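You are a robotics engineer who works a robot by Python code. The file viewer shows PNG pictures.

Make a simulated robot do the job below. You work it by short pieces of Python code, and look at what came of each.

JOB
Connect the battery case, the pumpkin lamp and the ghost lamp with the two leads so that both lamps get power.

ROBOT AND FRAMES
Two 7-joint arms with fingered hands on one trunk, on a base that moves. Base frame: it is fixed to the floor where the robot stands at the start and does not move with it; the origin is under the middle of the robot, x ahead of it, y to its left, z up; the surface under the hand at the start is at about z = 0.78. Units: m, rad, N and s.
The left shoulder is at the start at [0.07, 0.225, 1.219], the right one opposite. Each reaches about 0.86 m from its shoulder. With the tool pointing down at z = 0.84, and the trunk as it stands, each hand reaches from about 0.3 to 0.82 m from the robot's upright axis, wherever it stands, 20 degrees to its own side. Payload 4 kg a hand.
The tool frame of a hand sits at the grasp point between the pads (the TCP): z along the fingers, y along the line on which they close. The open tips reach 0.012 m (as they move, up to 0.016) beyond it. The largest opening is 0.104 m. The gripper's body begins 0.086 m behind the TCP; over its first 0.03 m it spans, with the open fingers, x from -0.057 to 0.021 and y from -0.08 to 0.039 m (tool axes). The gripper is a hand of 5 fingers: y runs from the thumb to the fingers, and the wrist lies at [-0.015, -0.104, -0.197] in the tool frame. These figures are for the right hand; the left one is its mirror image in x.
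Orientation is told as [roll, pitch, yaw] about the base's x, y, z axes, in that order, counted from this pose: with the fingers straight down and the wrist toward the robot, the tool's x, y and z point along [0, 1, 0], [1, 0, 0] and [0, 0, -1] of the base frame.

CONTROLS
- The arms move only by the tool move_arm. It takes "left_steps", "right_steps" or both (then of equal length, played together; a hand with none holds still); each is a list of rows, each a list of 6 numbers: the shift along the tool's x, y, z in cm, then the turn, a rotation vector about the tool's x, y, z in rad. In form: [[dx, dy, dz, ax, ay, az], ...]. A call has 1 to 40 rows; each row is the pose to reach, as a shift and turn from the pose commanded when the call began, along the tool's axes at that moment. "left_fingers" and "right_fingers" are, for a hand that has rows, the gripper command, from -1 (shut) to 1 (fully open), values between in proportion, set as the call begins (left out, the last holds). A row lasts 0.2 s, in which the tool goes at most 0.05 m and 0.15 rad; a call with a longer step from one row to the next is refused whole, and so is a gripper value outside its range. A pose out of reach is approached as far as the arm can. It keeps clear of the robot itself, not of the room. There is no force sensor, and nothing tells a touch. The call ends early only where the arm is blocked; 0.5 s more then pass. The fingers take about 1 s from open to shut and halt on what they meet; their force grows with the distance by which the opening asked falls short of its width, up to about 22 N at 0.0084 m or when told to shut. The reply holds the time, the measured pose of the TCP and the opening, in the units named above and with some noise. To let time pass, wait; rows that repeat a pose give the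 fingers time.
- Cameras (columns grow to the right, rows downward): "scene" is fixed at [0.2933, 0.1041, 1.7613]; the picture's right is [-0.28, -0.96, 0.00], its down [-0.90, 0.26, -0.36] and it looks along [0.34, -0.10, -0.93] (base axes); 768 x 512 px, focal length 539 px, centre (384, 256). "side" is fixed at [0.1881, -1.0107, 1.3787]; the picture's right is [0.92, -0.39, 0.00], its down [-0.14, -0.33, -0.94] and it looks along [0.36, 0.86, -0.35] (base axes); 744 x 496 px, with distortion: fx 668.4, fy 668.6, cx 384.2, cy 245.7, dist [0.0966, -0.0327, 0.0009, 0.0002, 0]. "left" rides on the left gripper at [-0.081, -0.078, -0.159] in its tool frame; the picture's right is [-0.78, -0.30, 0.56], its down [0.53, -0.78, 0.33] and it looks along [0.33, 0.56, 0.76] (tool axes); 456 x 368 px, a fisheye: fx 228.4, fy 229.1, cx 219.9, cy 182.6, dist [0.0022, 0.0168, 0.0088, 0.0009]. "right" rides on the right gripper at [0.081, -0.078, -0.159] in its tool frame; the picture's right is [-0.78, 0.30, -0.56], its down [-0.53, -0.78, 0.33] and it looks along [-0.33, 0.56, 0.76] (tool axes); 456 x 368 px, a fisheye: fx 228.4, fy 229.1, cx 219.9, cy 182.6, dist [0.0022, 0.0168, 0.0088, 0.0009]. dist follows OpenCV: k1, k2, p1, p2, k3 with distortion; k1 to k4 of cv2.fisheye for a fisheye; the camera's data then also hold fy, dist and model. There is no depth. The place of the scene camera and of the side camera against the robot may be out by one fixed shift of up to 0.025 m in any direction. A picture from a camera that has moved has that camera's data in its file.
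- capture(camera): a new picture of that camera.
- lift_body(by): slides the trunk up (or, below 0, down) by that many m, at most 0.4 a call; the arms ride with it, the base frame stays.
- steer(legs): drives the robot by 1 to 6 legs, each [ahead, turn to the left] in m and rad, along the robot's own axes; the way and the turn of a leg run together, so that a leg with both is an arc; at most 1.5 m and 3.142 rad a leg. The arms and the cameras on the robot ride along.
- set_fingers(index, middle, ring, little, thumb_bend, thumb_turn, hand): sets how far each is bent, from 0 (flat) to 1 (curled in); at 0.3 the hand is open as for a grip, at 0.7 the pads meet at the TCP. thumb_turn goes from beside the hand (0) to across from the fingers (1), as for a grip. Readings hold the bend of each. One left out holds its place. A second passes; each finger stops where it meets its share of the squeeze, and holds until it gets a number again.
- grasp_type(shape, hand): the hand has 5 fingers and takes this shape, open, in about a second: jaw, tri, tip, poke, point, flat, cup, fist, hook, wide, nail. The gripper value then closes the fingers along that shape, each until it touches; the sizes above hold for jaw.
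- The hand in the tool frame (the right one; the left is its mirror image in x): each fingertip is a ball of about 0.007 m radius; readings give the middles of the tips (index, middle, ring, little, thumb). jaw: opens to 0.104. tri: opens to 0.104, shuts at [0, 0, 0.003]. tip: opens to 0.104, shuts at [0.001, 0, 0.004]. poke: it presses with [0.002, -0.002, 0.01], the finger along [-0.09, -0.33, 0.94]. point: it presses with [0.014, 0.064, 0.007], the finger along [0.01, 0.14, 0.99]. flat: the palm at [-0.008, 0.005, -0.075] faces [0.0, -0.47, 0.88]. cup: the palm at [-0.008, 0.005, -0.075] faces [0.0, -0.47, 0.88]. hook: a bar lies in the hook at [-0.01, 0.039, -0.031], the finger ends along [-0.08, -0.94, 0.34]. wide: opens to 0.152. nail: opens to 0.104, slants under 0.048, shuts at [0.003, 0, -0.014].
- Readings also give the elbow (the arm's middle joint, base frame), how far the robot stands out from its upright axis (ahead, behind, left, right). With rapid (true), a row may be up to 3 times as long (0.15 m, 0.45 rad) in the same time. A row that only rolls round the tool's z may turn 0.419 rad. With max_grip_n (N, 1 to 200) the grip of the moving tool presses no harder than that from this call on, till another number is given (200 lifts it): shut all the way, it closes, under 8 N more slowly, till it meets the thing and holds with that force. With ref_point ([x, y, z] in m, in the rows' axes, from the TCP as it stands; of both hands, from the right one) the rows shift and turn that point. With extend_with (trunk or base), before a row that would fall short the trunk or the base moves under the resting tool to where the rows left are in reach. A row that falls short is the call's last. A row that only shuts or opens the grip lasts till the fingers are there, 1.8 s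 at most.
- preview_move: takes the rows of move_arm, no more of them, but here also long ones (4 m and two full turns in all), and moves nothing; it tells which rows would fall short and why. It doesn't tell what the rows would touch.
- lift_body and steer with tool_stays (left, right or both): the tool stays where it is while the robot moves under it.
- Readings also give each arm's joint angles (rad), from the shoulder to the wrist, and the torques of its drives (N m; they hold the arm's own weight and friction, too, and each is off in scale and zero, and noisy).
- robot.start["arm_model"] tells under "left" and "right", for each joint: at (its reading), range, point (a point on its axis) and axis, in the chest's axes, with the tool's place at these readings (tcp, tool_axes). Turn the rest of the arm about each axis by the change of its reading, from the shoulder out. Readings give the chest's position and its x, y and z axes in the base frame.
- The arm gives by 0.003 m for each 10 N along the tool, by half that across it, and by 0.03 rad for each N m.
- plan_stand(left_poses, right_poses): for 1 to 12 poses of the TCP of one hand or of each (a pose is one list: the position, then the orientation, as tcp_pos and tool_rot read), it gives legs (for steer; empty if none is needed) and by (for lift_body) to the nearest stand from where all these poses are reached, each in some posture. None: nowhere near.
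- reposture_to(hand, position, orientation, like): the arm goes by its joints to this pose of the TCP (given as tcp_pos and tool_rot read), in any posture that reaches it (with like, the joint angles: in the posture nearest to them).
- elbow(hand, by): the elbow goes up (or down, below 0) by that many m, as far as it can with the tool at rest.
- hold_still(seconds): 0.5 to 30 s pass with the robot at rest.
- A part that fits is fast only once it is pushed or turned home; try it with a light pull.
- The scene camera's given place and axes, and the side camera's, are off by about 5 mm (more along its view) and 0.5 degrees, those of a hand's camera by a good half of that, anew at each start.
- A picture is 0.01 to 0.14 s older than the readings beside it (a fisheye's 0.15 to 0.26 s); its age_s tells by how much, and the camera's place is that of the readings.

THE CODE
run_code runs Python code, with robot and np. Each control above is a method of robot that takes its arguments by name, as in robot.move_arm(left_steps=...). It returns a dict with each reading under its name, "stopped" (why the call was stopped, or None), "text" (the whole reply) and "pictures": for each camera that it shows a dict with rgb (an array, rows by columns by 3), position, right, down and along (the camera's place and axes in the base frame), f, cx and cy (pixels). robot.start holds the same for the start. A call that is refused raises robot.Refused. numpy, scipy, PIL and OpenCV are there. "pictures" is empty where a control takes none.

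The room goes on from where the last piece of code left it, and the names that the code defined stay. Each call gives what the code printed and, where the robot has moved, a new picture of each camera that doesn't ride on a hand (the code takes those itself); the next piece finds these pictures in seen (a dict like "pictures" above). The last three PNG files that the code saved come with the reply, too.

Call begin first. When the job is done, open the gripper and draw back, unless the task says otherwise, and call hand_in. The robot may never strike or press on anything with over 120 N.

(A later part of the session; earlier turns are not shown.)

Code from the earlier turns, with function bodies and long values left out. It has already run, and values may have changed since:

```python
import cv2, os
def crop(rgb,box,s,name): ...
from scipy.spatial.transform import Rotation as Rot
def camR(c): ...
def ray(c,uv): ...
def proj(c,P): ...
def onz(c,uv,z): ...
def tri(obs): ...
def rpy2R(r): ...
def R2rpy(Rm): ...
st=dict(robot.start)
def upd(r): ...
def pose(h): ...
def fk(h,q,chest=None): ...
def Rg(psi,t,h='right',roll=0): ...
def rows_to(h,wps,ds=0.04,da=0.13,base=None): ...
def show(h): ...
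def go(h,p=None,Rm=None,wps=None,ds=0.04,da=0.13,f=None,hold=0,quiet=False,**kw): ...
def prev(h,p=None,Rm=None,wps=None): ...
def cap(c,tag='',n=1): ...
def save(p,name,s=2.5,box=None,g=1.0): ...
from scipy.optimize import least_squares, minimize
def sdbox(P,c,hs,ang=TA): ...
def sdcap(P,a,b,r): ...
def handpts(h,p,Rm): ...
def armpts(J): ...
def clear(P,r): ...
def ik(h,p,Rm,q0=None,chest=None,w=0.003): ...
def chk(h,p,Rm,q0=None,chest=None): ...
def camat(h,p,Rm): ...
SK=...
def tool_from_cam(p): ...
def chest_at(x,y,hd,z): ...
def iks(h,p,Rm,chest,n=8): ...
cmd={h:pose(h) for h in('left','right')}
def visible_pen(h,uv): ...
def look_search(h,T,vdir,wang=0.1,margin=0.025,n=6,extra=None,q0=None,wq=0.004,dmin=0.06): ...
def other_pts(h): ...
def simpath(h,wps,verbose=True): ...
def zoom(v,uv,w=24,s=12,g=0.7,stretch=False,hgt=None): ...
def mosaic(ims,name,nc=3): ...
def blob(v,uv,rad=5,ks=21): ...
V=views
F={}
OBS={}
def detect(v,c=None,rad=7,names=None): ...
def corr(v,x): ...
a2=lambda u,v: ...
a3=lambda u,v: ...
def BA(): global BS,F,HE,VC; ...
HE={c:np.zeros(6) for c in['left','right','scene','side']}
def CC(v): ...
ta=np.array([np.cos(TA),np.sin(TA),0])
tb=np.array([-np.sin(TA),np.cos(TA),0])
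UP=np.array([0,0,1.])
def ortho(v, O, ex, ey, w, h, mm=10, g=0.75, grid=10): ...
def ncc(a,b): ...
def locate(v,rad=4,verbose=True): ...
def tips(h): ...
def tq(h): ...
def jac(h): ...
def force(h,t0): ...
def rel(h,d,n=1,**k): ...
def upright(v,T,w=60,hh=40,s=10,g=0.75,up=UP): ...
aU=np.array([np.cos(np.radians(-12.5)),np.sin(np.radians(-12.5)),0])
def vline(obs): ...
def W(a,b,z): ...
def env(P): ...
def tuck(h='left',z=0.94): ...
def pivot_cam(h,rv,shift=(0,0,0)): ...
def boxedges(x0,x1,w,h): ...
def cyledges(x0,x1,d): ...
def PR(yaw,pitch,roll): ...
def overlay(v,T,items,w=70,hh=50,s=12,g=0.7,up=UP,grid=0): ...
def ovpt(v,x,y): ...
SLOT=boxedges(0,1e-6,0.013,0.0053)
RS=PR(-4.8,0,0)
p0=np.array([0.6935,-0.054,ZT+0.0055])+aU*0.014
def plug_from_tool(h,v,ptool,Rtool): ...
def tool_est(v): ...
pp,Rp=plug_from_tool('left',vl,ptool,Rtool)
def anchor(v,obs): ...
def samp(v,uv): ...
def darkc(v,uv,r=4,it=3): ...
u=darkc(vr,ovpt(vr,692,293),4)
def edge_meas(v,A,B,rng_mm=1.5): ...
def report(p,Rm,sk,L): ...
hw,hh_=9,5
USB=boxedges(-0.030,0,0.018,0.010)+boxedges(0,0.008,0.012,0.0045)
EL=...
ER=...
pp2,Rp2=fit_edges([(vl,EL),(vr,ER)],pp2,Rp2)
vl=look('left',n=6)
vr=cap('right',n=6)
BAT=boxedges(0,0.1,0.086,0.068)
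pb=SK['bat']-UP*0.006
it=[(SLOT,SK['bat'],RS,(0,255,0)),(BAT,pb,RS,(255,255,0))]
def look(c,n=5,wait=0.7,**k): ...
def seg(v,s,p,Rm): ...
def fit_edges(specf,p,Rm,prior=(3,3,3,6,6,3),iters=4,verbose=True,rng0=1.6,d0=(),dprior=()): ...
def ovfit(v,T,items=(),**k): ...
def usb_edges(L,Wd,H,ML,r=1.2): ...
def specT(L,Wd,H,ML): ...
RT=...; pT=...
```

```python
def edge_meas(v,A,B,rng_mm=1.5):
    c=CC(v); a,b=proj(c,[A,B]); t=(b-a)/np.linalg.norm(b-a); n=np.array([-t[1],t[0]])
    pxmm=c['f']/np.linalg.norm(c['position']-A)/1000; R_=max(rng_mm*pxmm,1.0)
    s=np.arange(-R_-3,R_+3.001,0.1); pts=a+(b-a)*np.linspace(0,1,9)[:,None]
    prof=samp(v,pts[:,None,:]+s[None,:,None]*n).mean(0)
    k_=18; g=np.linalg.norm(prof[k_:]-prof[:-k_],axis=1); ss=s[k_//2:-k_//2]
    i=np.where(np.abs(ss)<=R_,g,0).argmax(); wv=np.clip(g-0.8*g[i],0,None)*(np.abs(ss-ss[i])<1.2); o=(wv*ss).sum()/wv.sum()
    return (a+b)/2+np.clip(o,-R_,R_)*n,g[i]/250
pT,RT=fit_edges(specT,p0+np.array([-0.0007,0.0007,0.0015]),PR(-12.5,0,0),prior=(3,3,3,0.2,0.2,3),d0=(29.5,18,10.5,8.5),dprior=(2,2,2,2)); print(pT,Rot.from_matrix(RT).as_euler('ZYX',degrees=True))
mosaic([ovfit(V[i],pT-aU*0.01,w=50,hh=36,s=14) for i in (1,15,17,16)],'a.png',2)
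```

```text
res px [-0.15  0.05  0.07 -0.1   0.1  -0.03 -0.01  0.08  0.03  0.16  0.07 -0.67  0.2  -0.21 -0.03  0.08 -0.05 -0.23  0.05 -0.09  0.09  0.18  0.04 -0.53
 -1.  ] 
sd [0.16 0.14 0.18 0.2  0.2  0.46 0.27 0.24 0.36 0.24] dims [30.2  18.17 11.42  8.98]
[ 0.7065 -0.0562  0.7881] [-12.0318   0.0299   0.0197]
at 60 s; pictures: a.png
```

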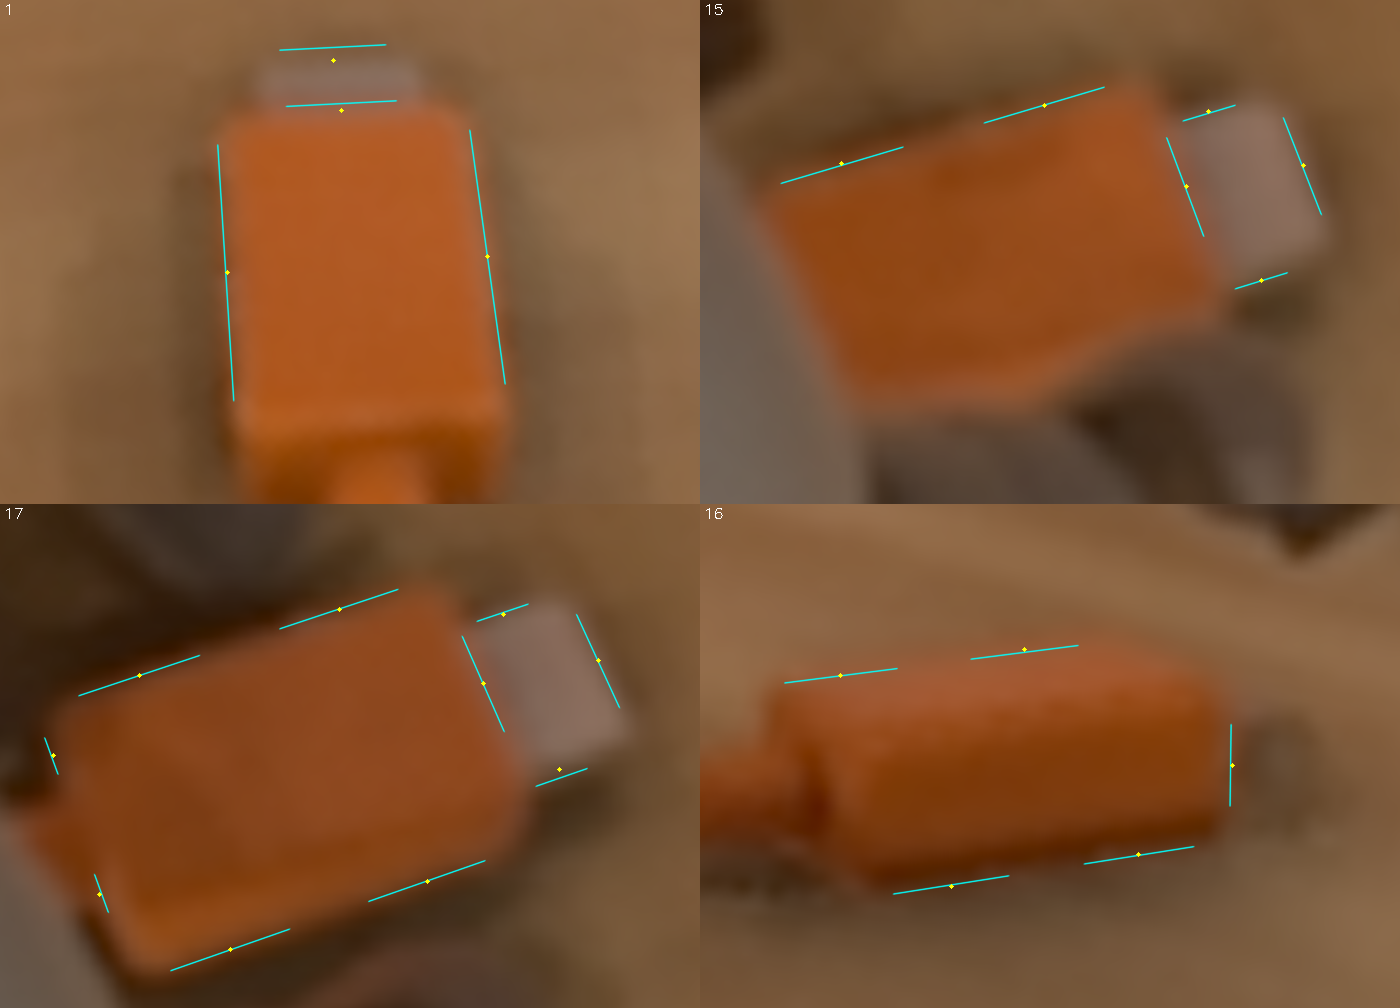

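```python
ZT=0.7822
E=usb_edges(30,18,11.4,9)
EL=[E['far_top'](-28,-23),E['far_top'](-5.5,-2),E['front_top'](-5,0),E['front_top'](0,5),E['m_far'](2.5,7),E['m_tip'](-4.5,0),E['m_tip'](0,4.5),E['m_near'](2,7),E['rear_top'](3,7)]
ER=[E['near_bot'](-28,-23),E['near_bot'](-23,-18),E['near_bot'](-4,-1.5),E['front_near'](-4,-1),E['far_top'](-28,-24)]
u=darkc(vr,proj(CC(vr),SK['bat']),3.5); print(u-proj(CC(vr),SK['bat'])); anchor(vr,{'bat':u})
pp2,Rp2=fit_edges([(vl,EL),(vr,ER)],pp+RS@np.array([0.0,0.001,0.0032]),PR(-4.8,5,0),prior=(3,3,3,2,6,3)); report(pp2,Rp2,'bat',0.009)
USB=boxedges(0,0.009,0.012,0.0045)
it=[(USB,pp2,Rp2,(255,0,255)),(SLOT,SK['bat'],RS,(0,255,0))]
mosaic([ovfit(v,SK['bat']-ta*0.028,it) for v in (vl,vr)]+[overlay(V[24],SK['bat']-ta*0.028,it),overlay(vr,SK['bat']-ta*0.028,[])],'b.png',2)
```

```text
[-0.5321 -0.4455]
anchor 27 [ 0.3  0.3  0.4 -0.6  0.9 -0.2]
res px [ 0.13  0.13  0.01 -0.19  0.1   0.01  0.14 -0.36  0.88 -0.02 -0.16  0.   -0.96  0.07] 
sd [0.13 0.27 0.41 1.49 0.99 0.9 ] dims []
tip vs socket (along,left,up) mm [-20.79  -0.81   4.42] yaw,pitch-up,roll [ 3.4  4.7 -2.1]
at 60 s; pictures: b.png
```

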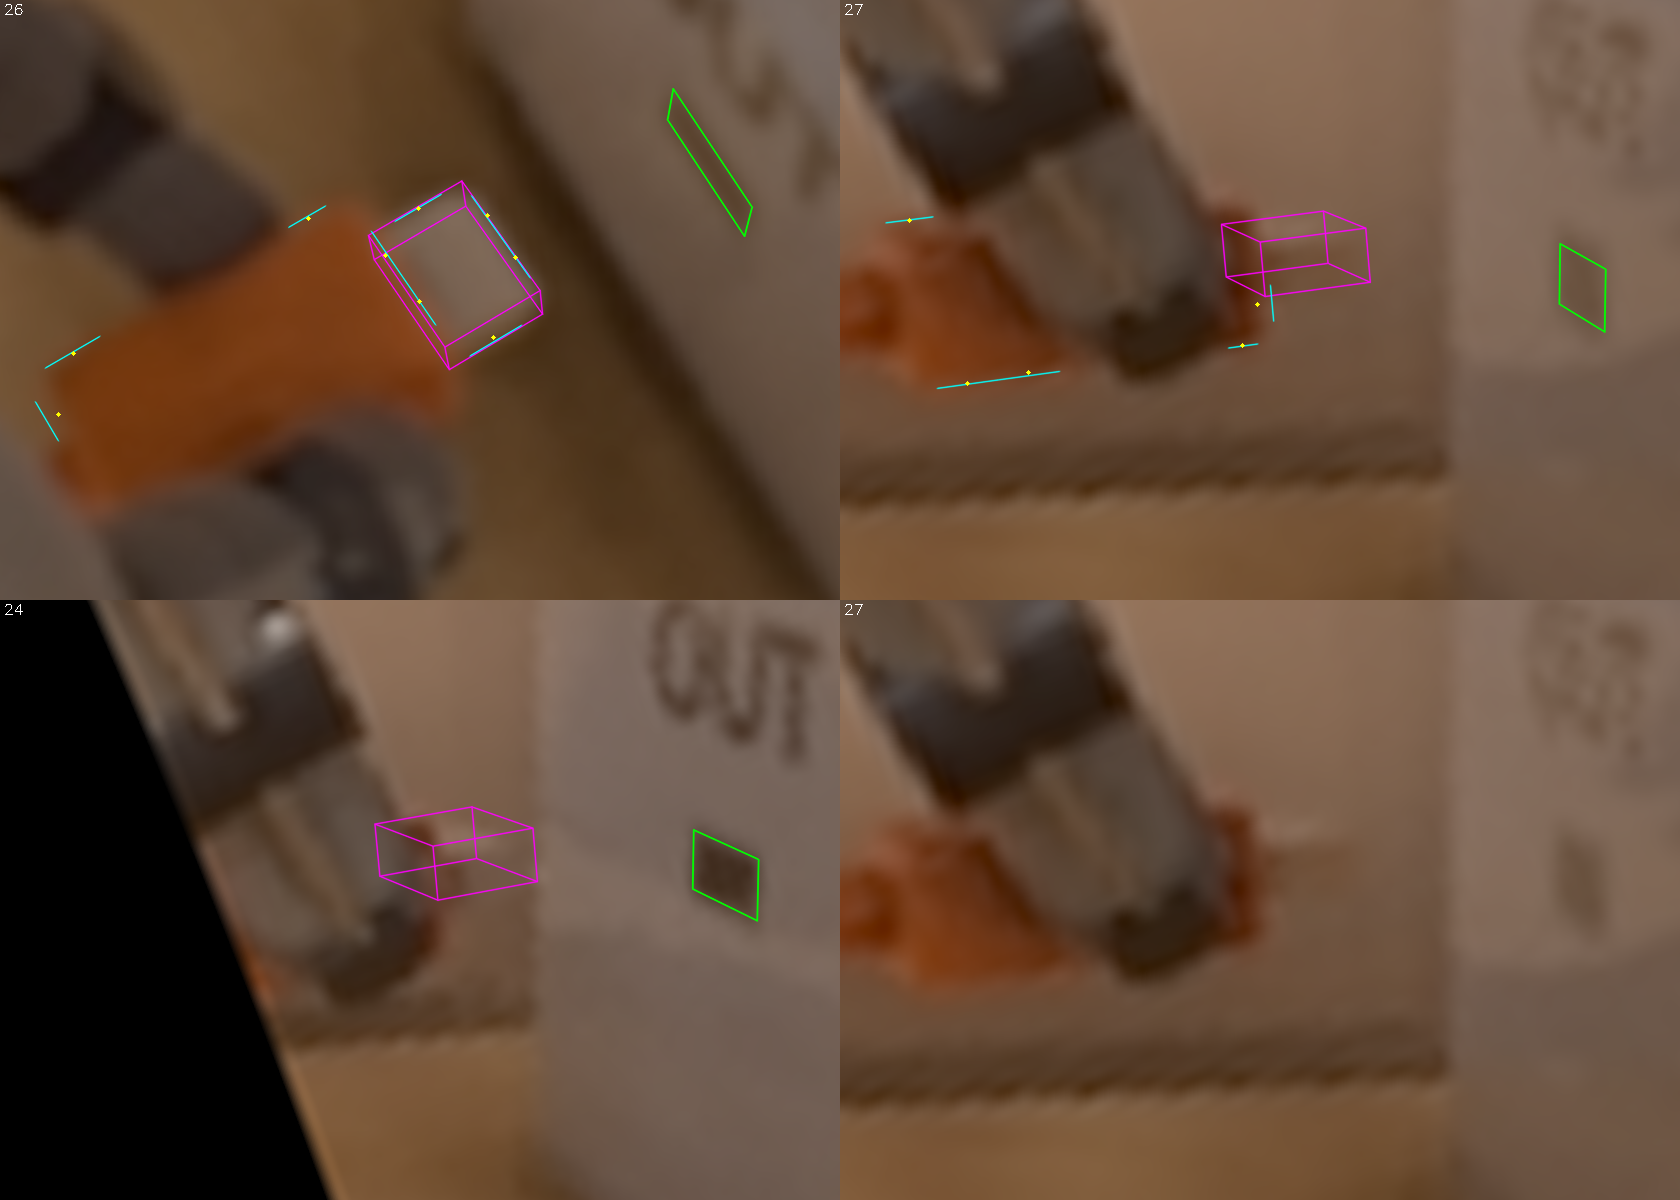

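```python
def servo(h,p,Rm,sk,L,gap,gr=1.0,Rd=None,off=(0,0),n=4,round_=False):
    Rd=RS if Rd is None else Rd
    tip=p+Rm[:,0]*L; tgt=SK[sk]-ta*gap+tb*off[0]+UP*off[1]
    if round_:
        ax=np.cross(Rm[:,0],Rd[:,0]); rv=ax/max(np.linalg.norm(ax),1e-9)*np.arcsin(np.linalg.norm(ax))
    else: rv=Rot.from_matrix(Rd@Rm.T).as_rotvec()
    D=Rot.from_rotvec(rv*gr).as_matrix()
    pc,Rc=cmd[h]; pn=tgt+D@(pc-tip)
    go(h,pn,D@Rc,ds=max(np.linalg.norm(pn-pc)/n*1.001,1e-5),da=0.04,hold=1)
    Rn=D@Rm; return tgt-Rn[:,0]*L,Rn
pe,Re=servo('left',pp2,Rp2,'bat',0.009,0.007,gr=0.9); tuck(z=0.945)
def meas_usb(pe,Re,el=EL,er=ER):
    global vl,vr
    vl=look('left',n=6); vr=cap('right',n=6)
    u=darkc(vr,proj(CC(vr),SK['bat']),3.5); anchor(vr,{'bat':u})
    p,Rm=fit_edges([(vl,el),(vr,er)],pe,Re,prior=(3,3,3,1.5,3,3)); report(p,Rm,'bat',0.009)
    it=[(USB,p,Rm,(255,0,255)),(SLOT,SK['bat'],RS,(0,255,0))]
    T=SK['bat']-ta*0.02
    mosaic([ovfit(v,T,it) for v in (vl,vr)]+[overlay(v,T,[]) for v in (vl,vr)],'b.png',2)
    return p,Rm
pp2,Rp2=meas_usb(pe,Re)
```

```text
left pos [0.7936 0.228  0.8243] err mm [ 2.1  0.5 -0.6] rot err [-0.     0.001  0.002] gap 0.0124 elbow [0.3869, 0.2707, 0.9617] q [0.604, 0.175, -0.579, 1.267, -0.363, -1.494, 2.072]
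elbow [0.3784, 0.2473, 0.949] (0.0597, 'left', 4)
view 28 left corr [ 0.2  1.4 -0.2 -1.8  0.3  0.2] {'bat': 0.05}
anchor 29 [ 0.4  0.2  0.5 -0.6  1.2  0. ]
res px [ 0.12 -0.03  0.09  0.29 -0.36 -0.27 -0.15  0.27  0.76 -0.03 -0.21 -0.09 -1.    0.6 ] 
sd [0.19 0.38 0.64 3.91 1.06 0.94] dims []
tip vs socket (along,left,up) mm [-6.6   0.78  0.88] yaw,pitch-up,roll [-0.2  1.3 -4.1]
at 63 s; pictures: scene, side, b.png
```

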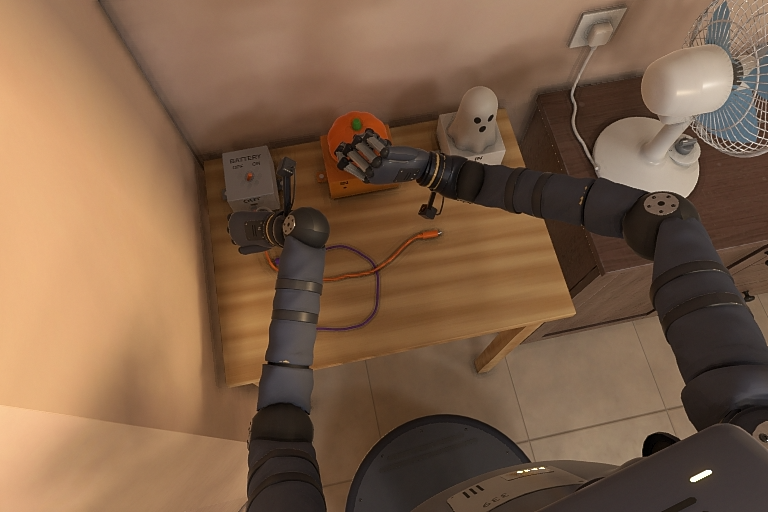

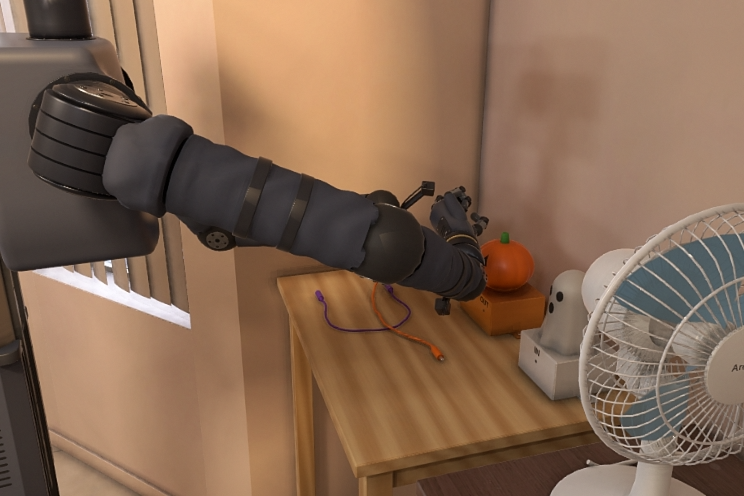

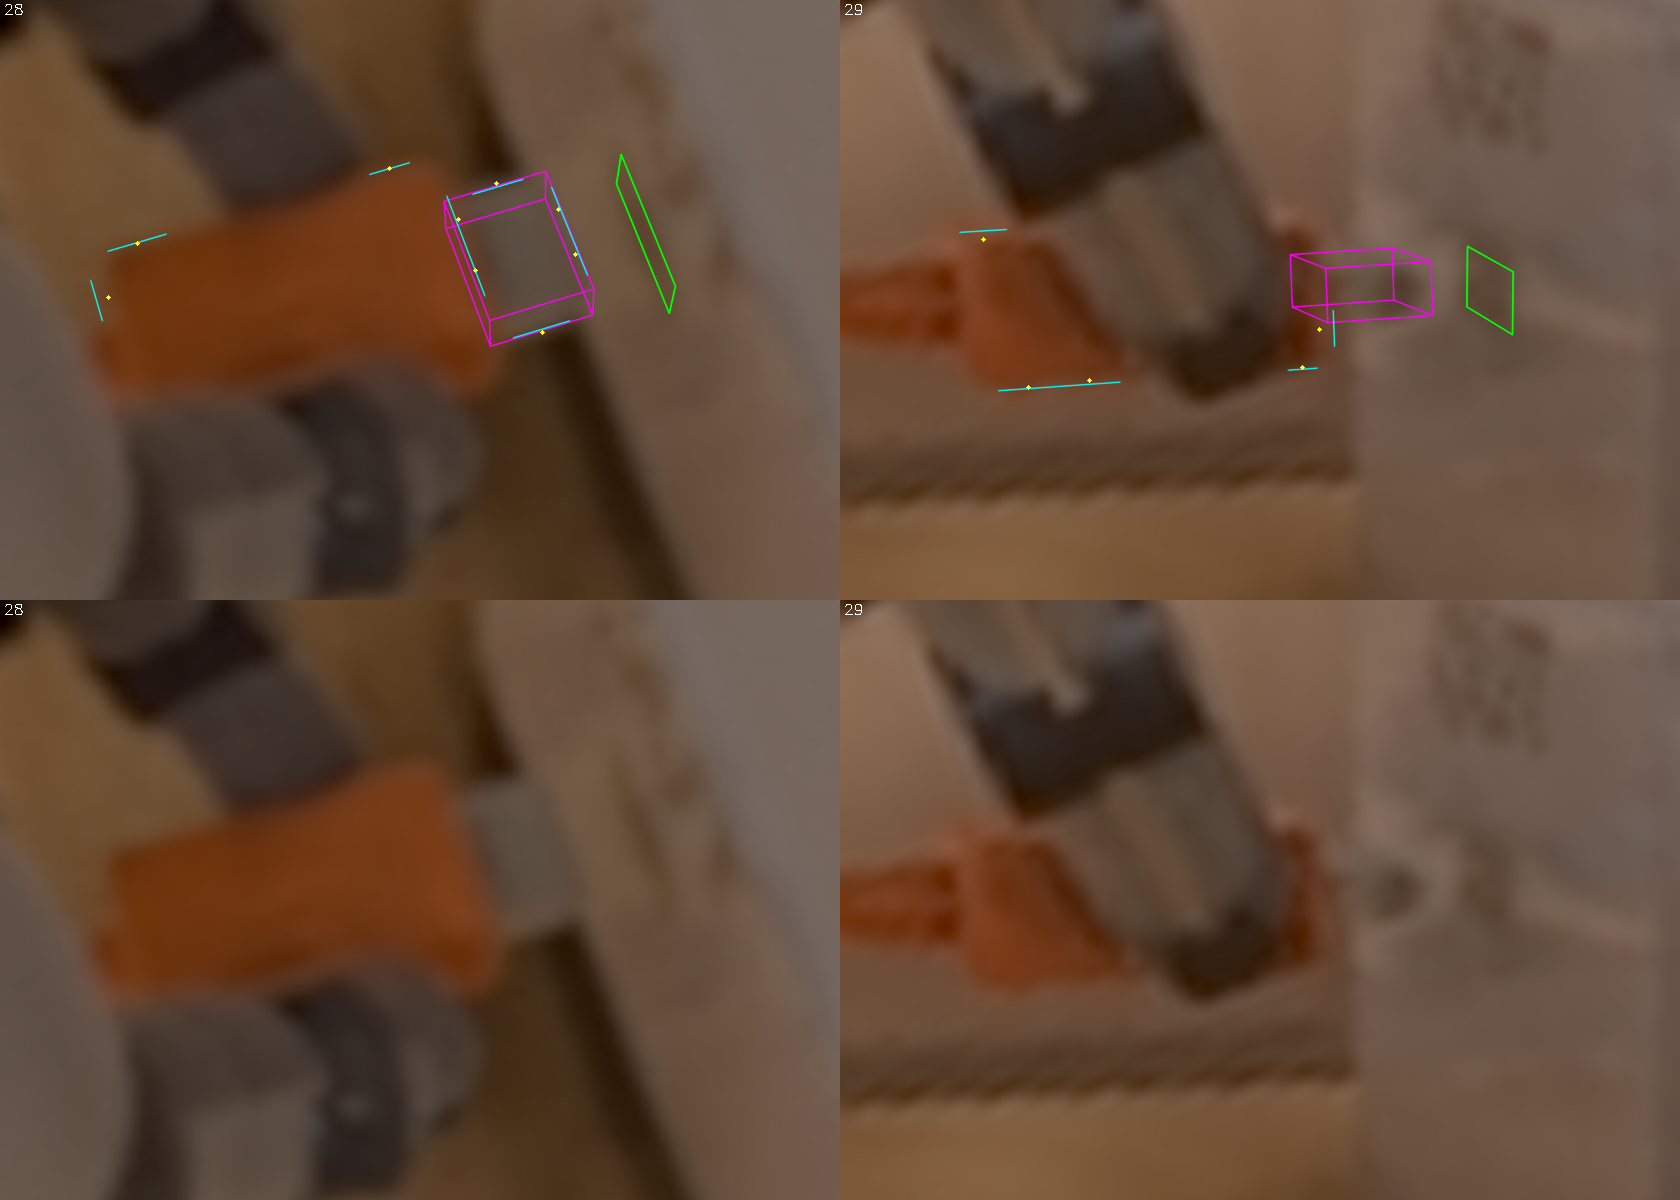

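```python
def avgtq(h,n=2):
    t=[]
    for i in range(n): upd(robot.hold_still(seconds=0.5)); t.append(tq(h))
    return np.mean(t,0)
pe,Re=servo('left',pp2,Rp2,'bat',0.009,0.003,gr=0.5,off=(0.0001,0.0001),n=3)
t0=avgtq('left'); pz=pose('left')[0]; cz=cmd['left'][0].copy()
def push(h,d,n=2):
    rel(h,ta*d if np.isscalar(d) else d,n=n,quiet=True,hold=1)
    print('cmd',np.round(RS.T@(cmd[h][0]-cz)*1000,1),'meas',np.round(RS.T@(pose(h)[0]-pz)*1000,1),'F',np.round(RS.T@force(h,t0),1),'tips',st[h+'_fingertips'][0],st[h+'_fingertips'][4])
for i in range(3): push('left',0.002)
def both(T,it=(),**k):
    global vl,vr
    upd(robot.hold_still(seconds=0.6)); vl=cap('left',n=5); vr=cap('right',n=5)
    mosaic([overlay(v,T,it,**k) for v in (vl,vr)],'b.png',2)
both(SK['bat']-ta*0.015,[(SLOT,SK['bat'],RS,(0,255,0))])
```

```text
left pos [0.7965 0.2277 0.8242] err mm [ 1.5  1.3 -0.3] rot err [-0.006 -0.001 -0.001] gap 0.0123 elbow [0.3864, 0.2507, 0.9541] q [0.583, 0.105, -0.487, 1.236, -0.478, -1.466, 2.002]
cmd [2. 0. 0.] meas [ 1.4 -1.6  0. ] F [-0.2  0.   0. ] tips [-0.0007, 0.0139, 0.0037] [-0.0018, -0.0129, 0.0028]
cmd [4. 0. 0.] meas [ 3.6 -2.   0.6] F [-0.6  0.7  0.2] tips [-0.0007, 0.0139, 0.0037] [-0.0018, -0.0129, 0.0028]
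cmd [6. 0. 0.] meas [ 5.6 -3.   1.5] F [-1.9  0.8 -0. ] tips [-0.0007, 0.0139, 0.0037] [-0.0018, -0.0129, 0.0028]
at 69 s; pictures: scene, side, b.png
```

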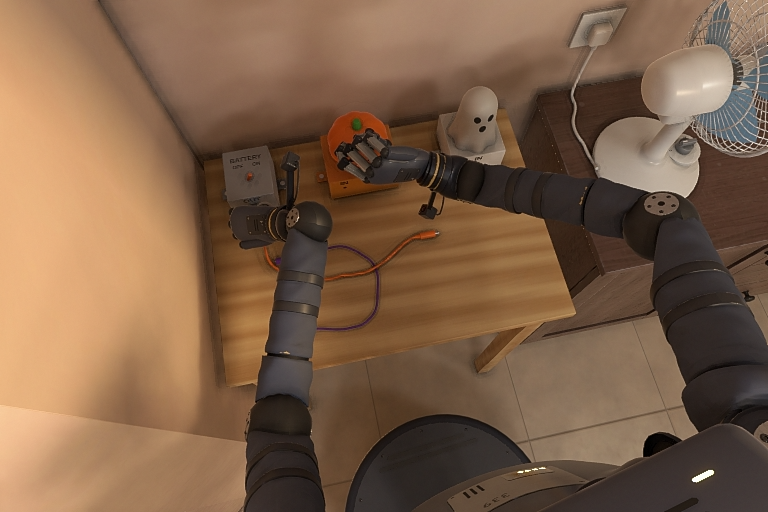

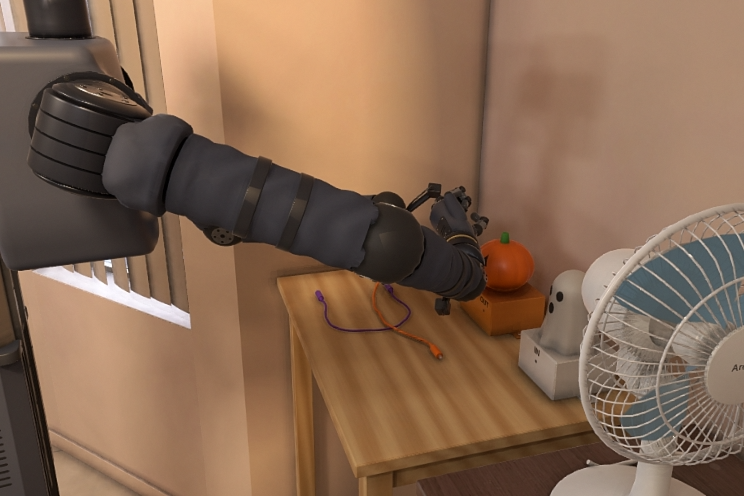

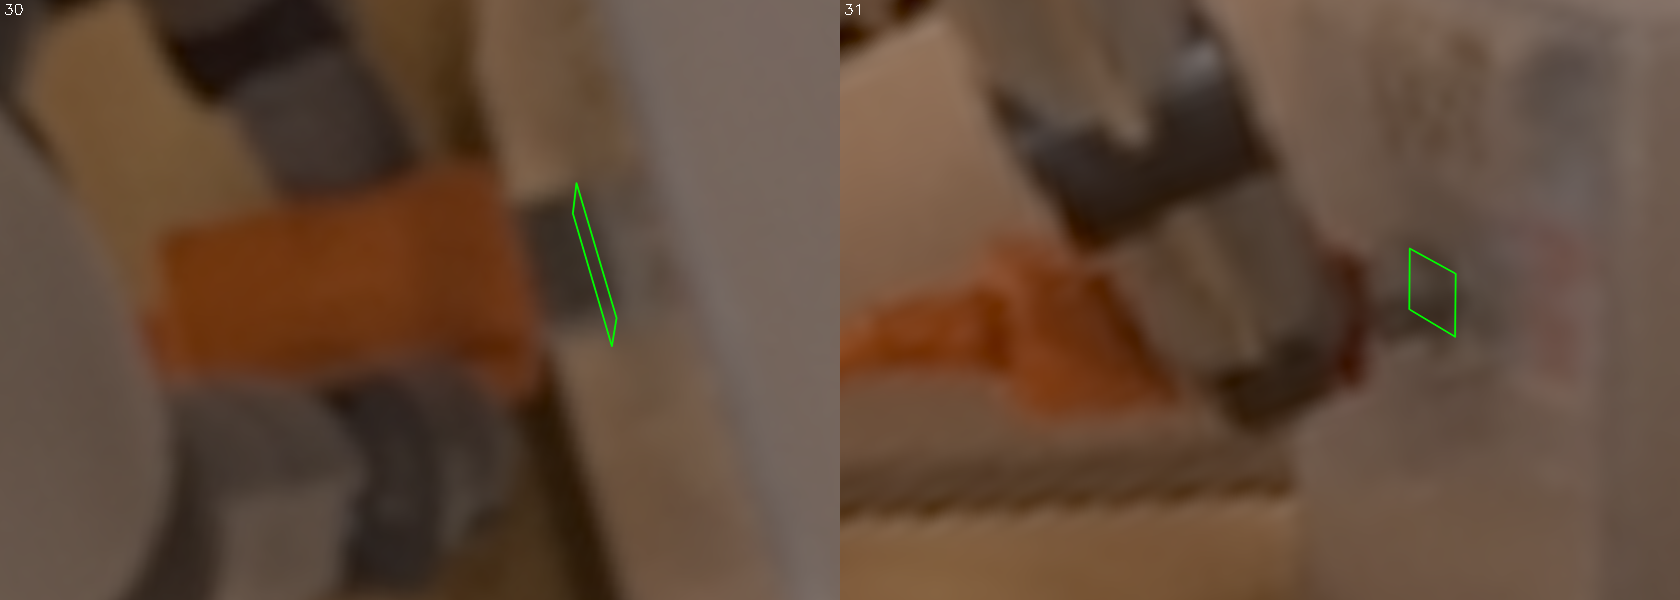

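```python
def hp(v,s1=0.8,s2=3.0):
    g=np.log(np.asarray(v['rgb'],np.float32).mean(2)+5); return cv2.GaussianBlur(g,(0,0),s1)-cv2.GaussianBlur(g,(0,0),s2)
from scipy.ndimage import map_coordinates
def grid_pts(O,e1,e2,w,h,d=0.0008):
    X,Y=np.meshgrid(np.arange(-w/2,w/2,d),np.arange(-h/2,h/2,d)); return np.array(O)+X.reshape(-1,1)*e1+Y.reshape(-1,1)*e2
def align(v,ref,patches,verbose=True,pr=(0.001,0.002)):
    he=HE[v['cam']]; x=np.zeros(6)
    for s1,s2 in ((1.6,5),(0.8,3)):
        a,b=hp(ref,s1,s2),hp(v,s1,s2); Ps=[];Is=[]
        for P in patches:
            uv=proj(CC(ref),P); u2=proj(corr(v,he+x),P); ok=np.all((uv>5)&(uv<[450,362])&(u2>5)&(u2<[450,362]),1)
            if ok.sum()<30: continue
            I=map_coordinates(a,uv[ok].T[::-1],order=1); Ps.append(P[ok]); Is.append((I-I.mean())/I.std())
        def f(x,rep=False):
            r=[]
            for P,I in zip(Ps,Is):
                J=map_coordinates(b,proj(corr(v,he+x),P).T[::-1],order=1); J=(J-J.mean())/J.std(); r.append((J-I)/np.sqrt(len(I))*15)
                if rep: print('  ncc',round(float((I*J).mean()),3),end='')
            return np.r_[np.concatenate(r),x/np.array([pr[0]]*3+[pr[1]]*3)]
        x=least_squares(lambda y:f(y/1000),x*1000,diff_step=None,x_scale=1.0).x/1000
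    VC[v['id']]=x
    if verbose: f(x,True); print('  align',v['id'],np.round(x*1000,1))
def same_cam(v,ref):
    for k_ in('position','right','down','along'): v[k_]=ref[k_]
    VC[v['id']]=VC[ref['id']].copy()
# battery top height and screw
for z in (0.847,0.848,0.849,0.850,0.851):
    print(z,round(ncc(ortho(V[28],W(0.88,0.29,z),-tb,ta,60,25,4,grid=0)[18:],ortho(V[13],W(0.88,0.29,z),-tb,ta,60,25,4,grid=0)[18:]),3),round(ncc(ortho(V[28],W(0.88,0.29,z),-tb,ta,60,25,4,grid=0)[18:],ortho(V[5],W(0.88,0.29,z),-tb,ta,60,25,4,grid=0)[18:]),3))
PB=[grid_pts(W(0.88,0.29,0.849),tb,ta,0.066,0.03),grid_pts(W(0.853,0.236,0.785),tb,ta,0.014,0.022),grid_pts(W(0.856,0.152,0.785),tb,ta,0.016,0.022)]
align(vl,V[28],PB); same_cam(vr,V[29])
pg=pe+ta*0.006
p3,R3=fit_edges([(vl,EL[:5]+EL[7:]),(vr,ER)],pg,Re,prior=(3,3,3,1.5,3,3),rng0=2.2); report(p3,R3,'bat',0.009)
it=[(USB,p3,R3,(255,0,255)),(SLOT,SK['bat'],RS,(0,255,0))]; T=SK['bat']-ta*0.02
mosaic([ovfit(v,T,it) for v in (vl,vr)]+[overlay(v,T,[(SLOT,SK['bat'],RS,(0,255,0))]) for v in (V[28],V[29])],'b.png',2); save(vl,'a.png')
```

```text
0.847 0.746 0.781
0.848 0.742 0.806
0.849 0.713 0.813
0.85 0.689 0.815
0.851 0.633 0.804
  ncc 0.988  ncc 0.979  ncc 0.984  align 30 [-0.2  1.2  0.1 -0.6 -0.  -0. ]
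res px [ 0.16 -0.01 -0.05 -0.06  0.39 -1.16  1.18  0.28 -0.01 -0.11 -1.   -0.34] 
sd [0.18 0.4  0.47 1.6  1.26 1.19] dims []
tip vs socket (along,left,up) mm [ 2.04 -0.77  0.55] yaw,pitch-up,roll [ 1.6  0.9 -1.2]
at 69 s; pictures: b.png, a.png
```

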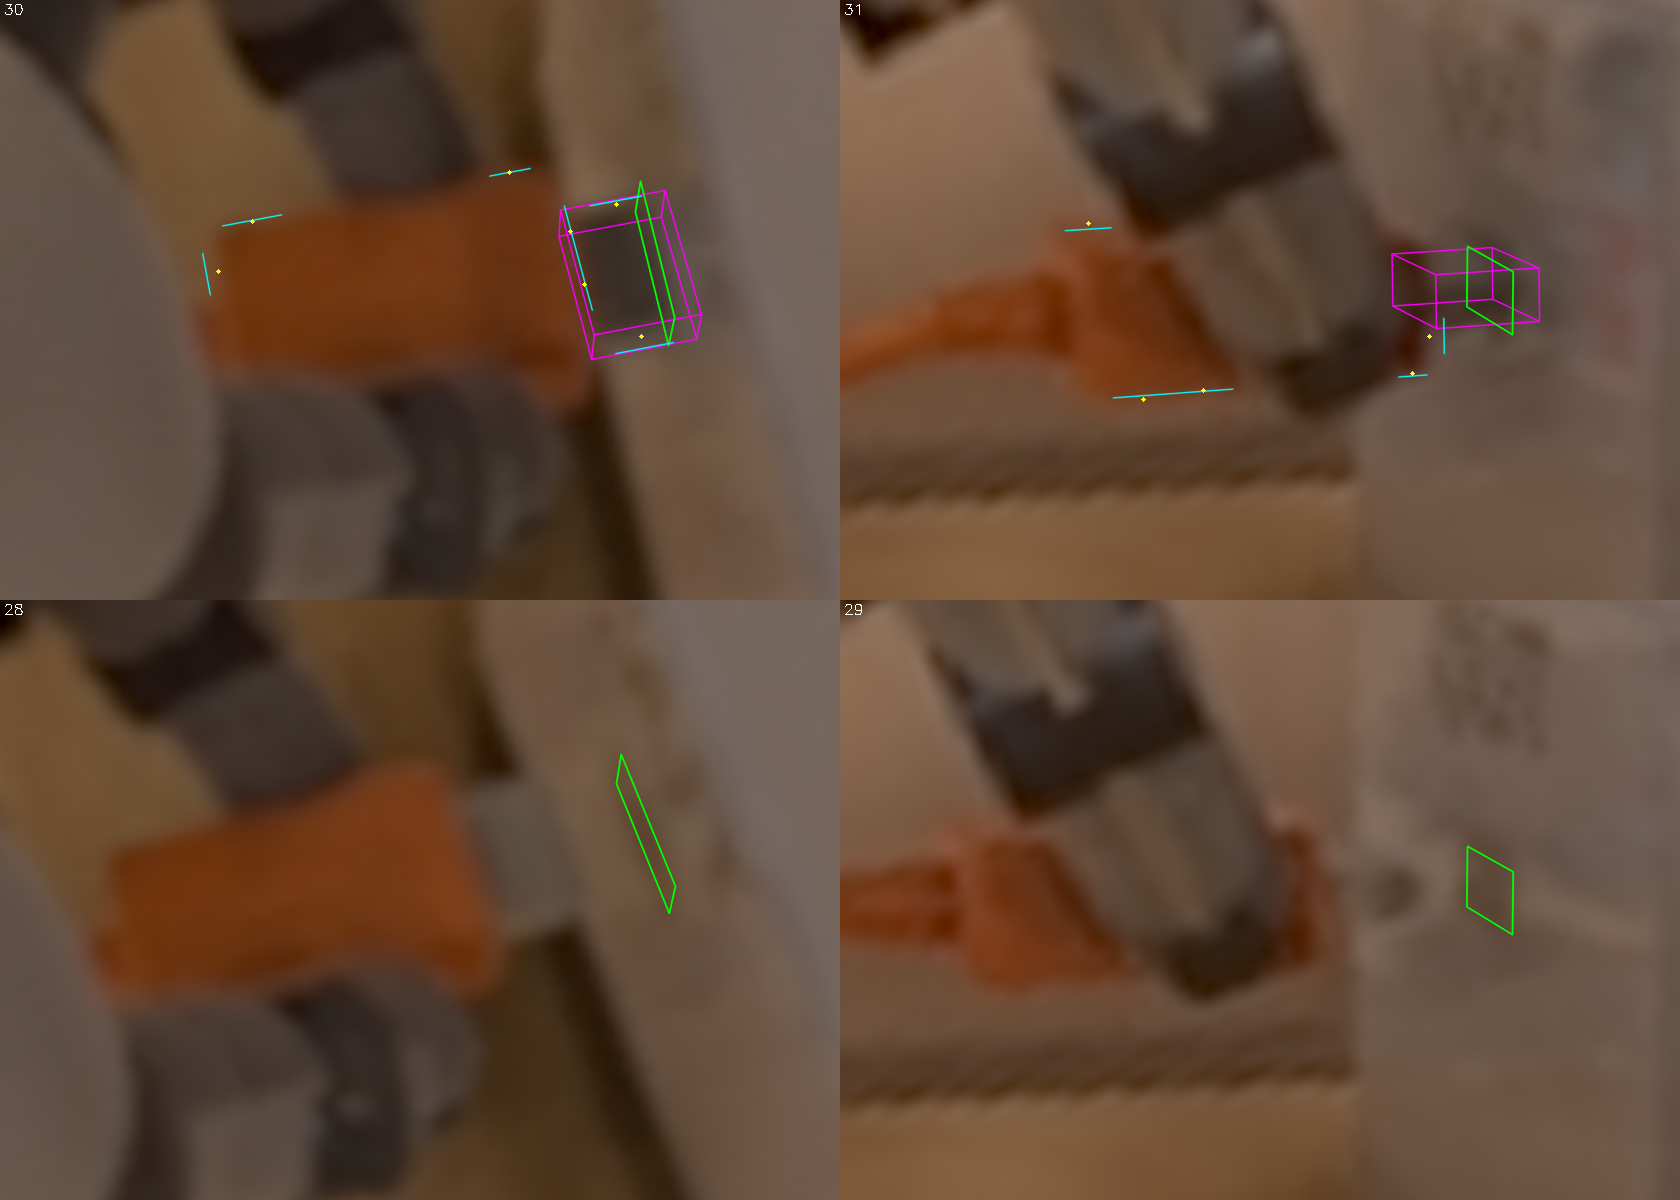

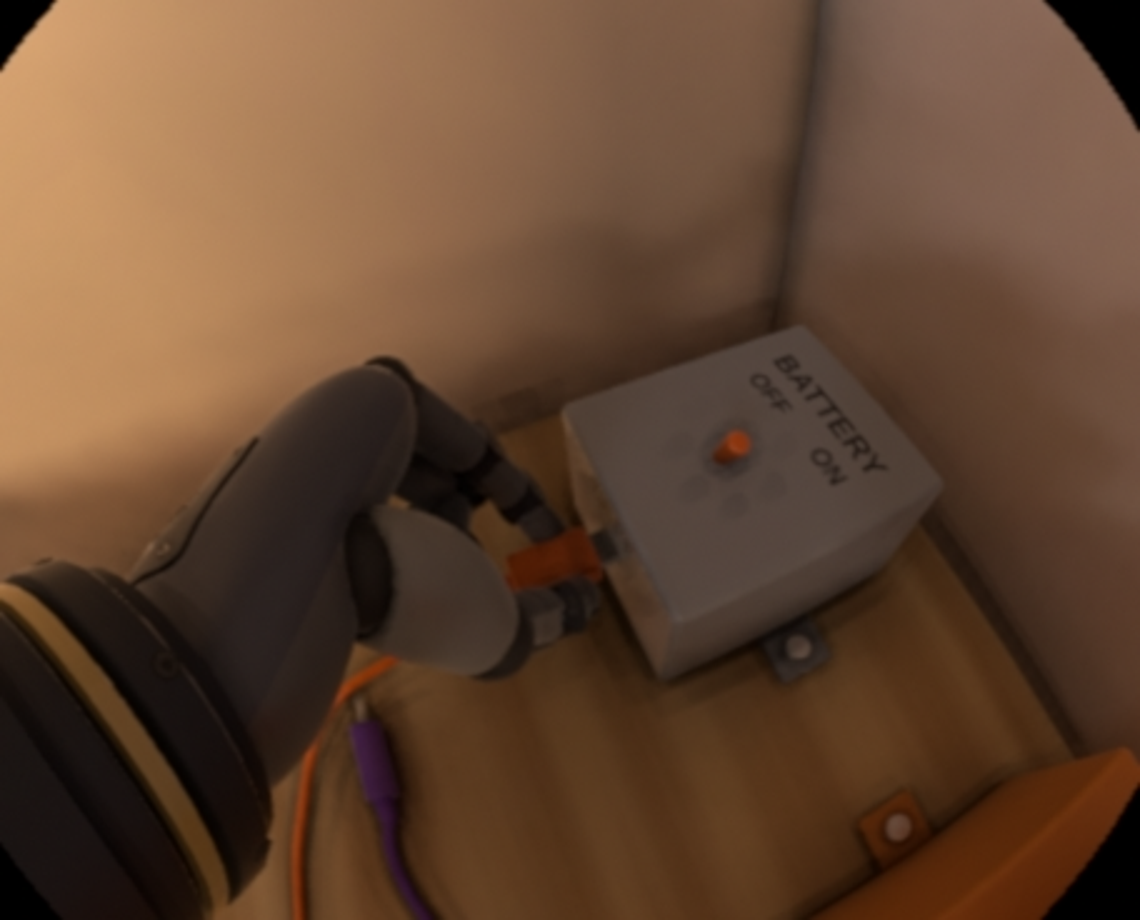

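```python
for i in range(4):
    push('left',0.002)
    if (RS.T@force('left',t0))[0]<-14: break
def chk_usb(pg,Rg_):
    global vl,vr
    upd(robot.hold_still(seconds=0.6)); vl=cap('left',n=5); vr=cap('right',n=5)
    align(vl,V[30],PB); same_cam(vr,V[29])
    p,Rm=fit_edges([(vl,EL[:4]),(vr,ER)],pg,Rg_,prior=(4,1,1,1.5,3,3),rng0=2.5); report(p,Rm,'bat',0.009)
    it=[(USB,p,Rm,(255,0,255)),(SLOT,SK['bat'],RS,(0,255,0))]; T=SK['bat']-ta*0.015
    mosaic([ovfit(v,T,it) for v in (vl,vr)]+[overlay(v,T,[]) for v in (vl,vr)],'b.png',2)
    return p,Rm
p4,R4=chk_usb(p3+ta*0.004,R3)
```

```text
cmd [8. 0. 0.] meas [ 7.4 -1.2  1.7] F [-0.7  1.4  0.4] tips [-0.002, 0.0127, 0.0044] [0.0004, -0.0131, 0.0028]
cmd [10.  0.  0.] meas [ 7.9 -1.8  0.5] F [-4.7 -0.9  1.1] tips [-0.0005, 0.0129, 0.0028] [-0.0019, -0.0138, 0.0035]
cmd [12.  0.  0.] meas [ 9.8 -2.5 -0.5] F [-7.  -0.9  1.5] tips [0.0, 0.013, 0.0021] [-0.0018, -0.0137, 0.0037]
cmd [14.  0.  0.] meas [11.8 -1.6  1.2] F [-8.8 -0.6  1.4] tips [0.0, 0.013, 0.0021] [0.0, -0.0126, 0.0027]
  ncc 0.99  ncc 0.975  ncc 0.98  align 32 [-1.   1.5 -0.4 -0.5 -0.   0.2]
res px [-0.    0.25  0.02  0.05  0.22  0.13 -0.29 -0.1  -0.75] 
sd [0.18 0.73 0.78 5.46 1.86 1.7 ] dims []
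tip vs socket (along,left,up) mm [ 9.02 -1.13  0.59] yaw,pitch-up,roll [0.8 0.4 4.9]
at 74 s; pictures: scene, side, b.png
```

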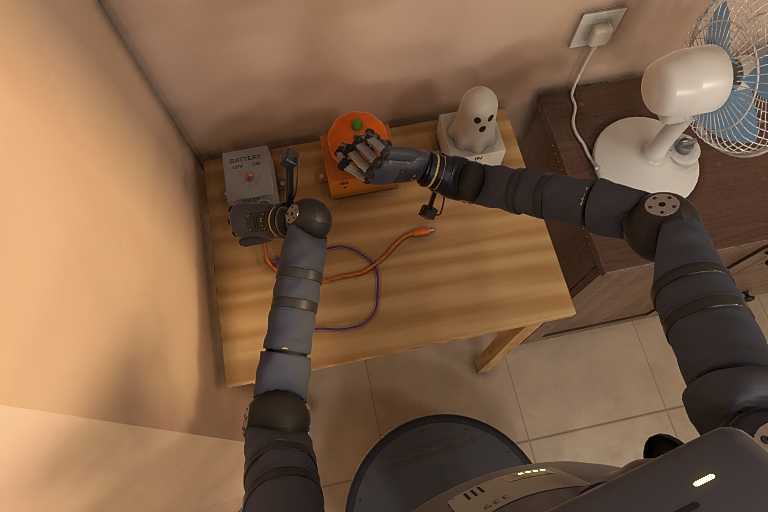

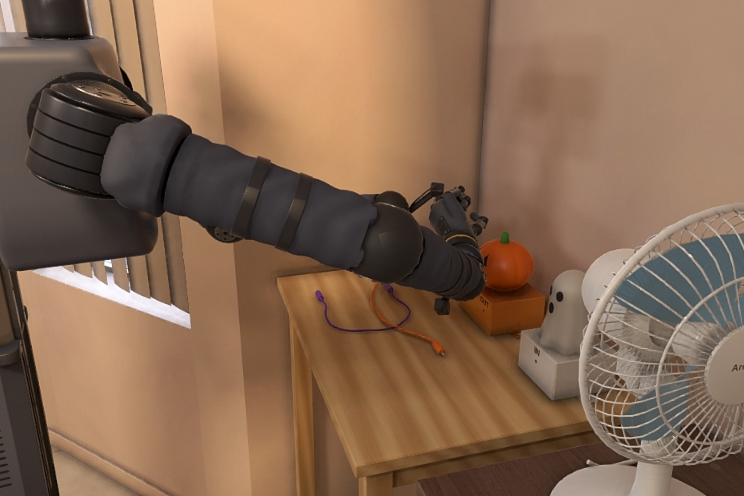

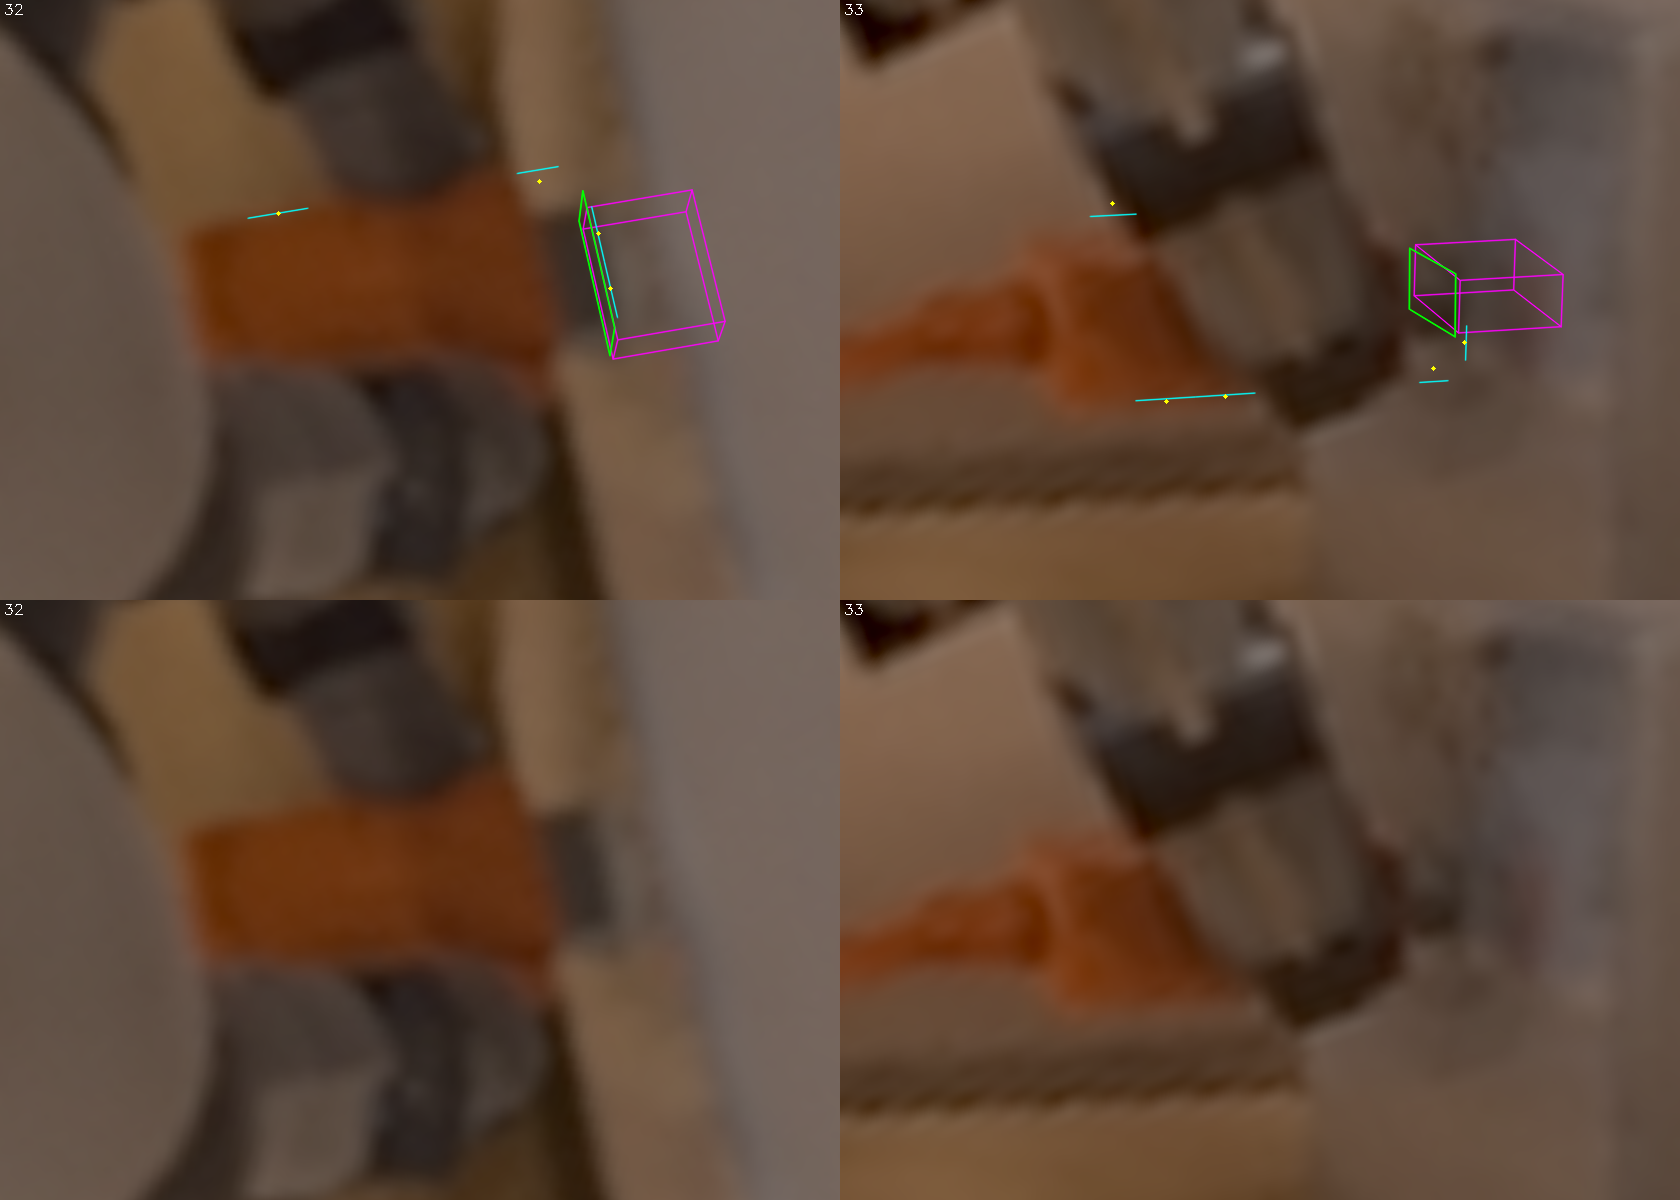

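```python
for i in range(3):
    upd(robot.hold_still(seconds=0.5)); print(np.round(RS.T@force('left',t0),1),np.round(RS.T@(pose('left')[0]-pz)*1000,1),st['left_finger_gap'],st['left_bend'],st['left_fingertips'][0],st['left_fingertips'][4])
v=cap('left',n=5); align(v,V[30],PB)
mosaic([ortho(u,SK['bat']-ta*0.015+UP*0.003,ta,tb,50,40,12,grid=5) for u in (V[28],V[30],V[32],v)],'b.png',2)
```

```text
[-9.7 -1.   1.9] [11.8 -1.7  1.3] 0.0124 [0.65, 1.0, 1.0, 1.0, 0.66, 1.0] [0.0, 0.013, 0.0021] [0.0, -0.0126, 0.0027]
[-9.5 -1.1  1.7] [11.8 -1.8  1.3] 0.012 [0.65, 1.0, 1.0, 1.0, 0.66, 1.0] [0.0, 0.013, 0.0021] [-0.0002, -0.0127, 0.0029]
[-9.2 -1.5  1.3] [11.8 -1.8  1.6] 0.012 [0.65, 1.0, 1.0, 1.0, 0.66, 1.0] [0.0, 0.013, 0.0021] [-0.0002, -0.0127, 0.0029]
  ncc 0.991  ncc 0.98  ncc 0.985  align 34 [-1.1  1.5 -0.5 -0.7 -0.   0.2]
at 75 s; pictures: scene, side, b.png
```

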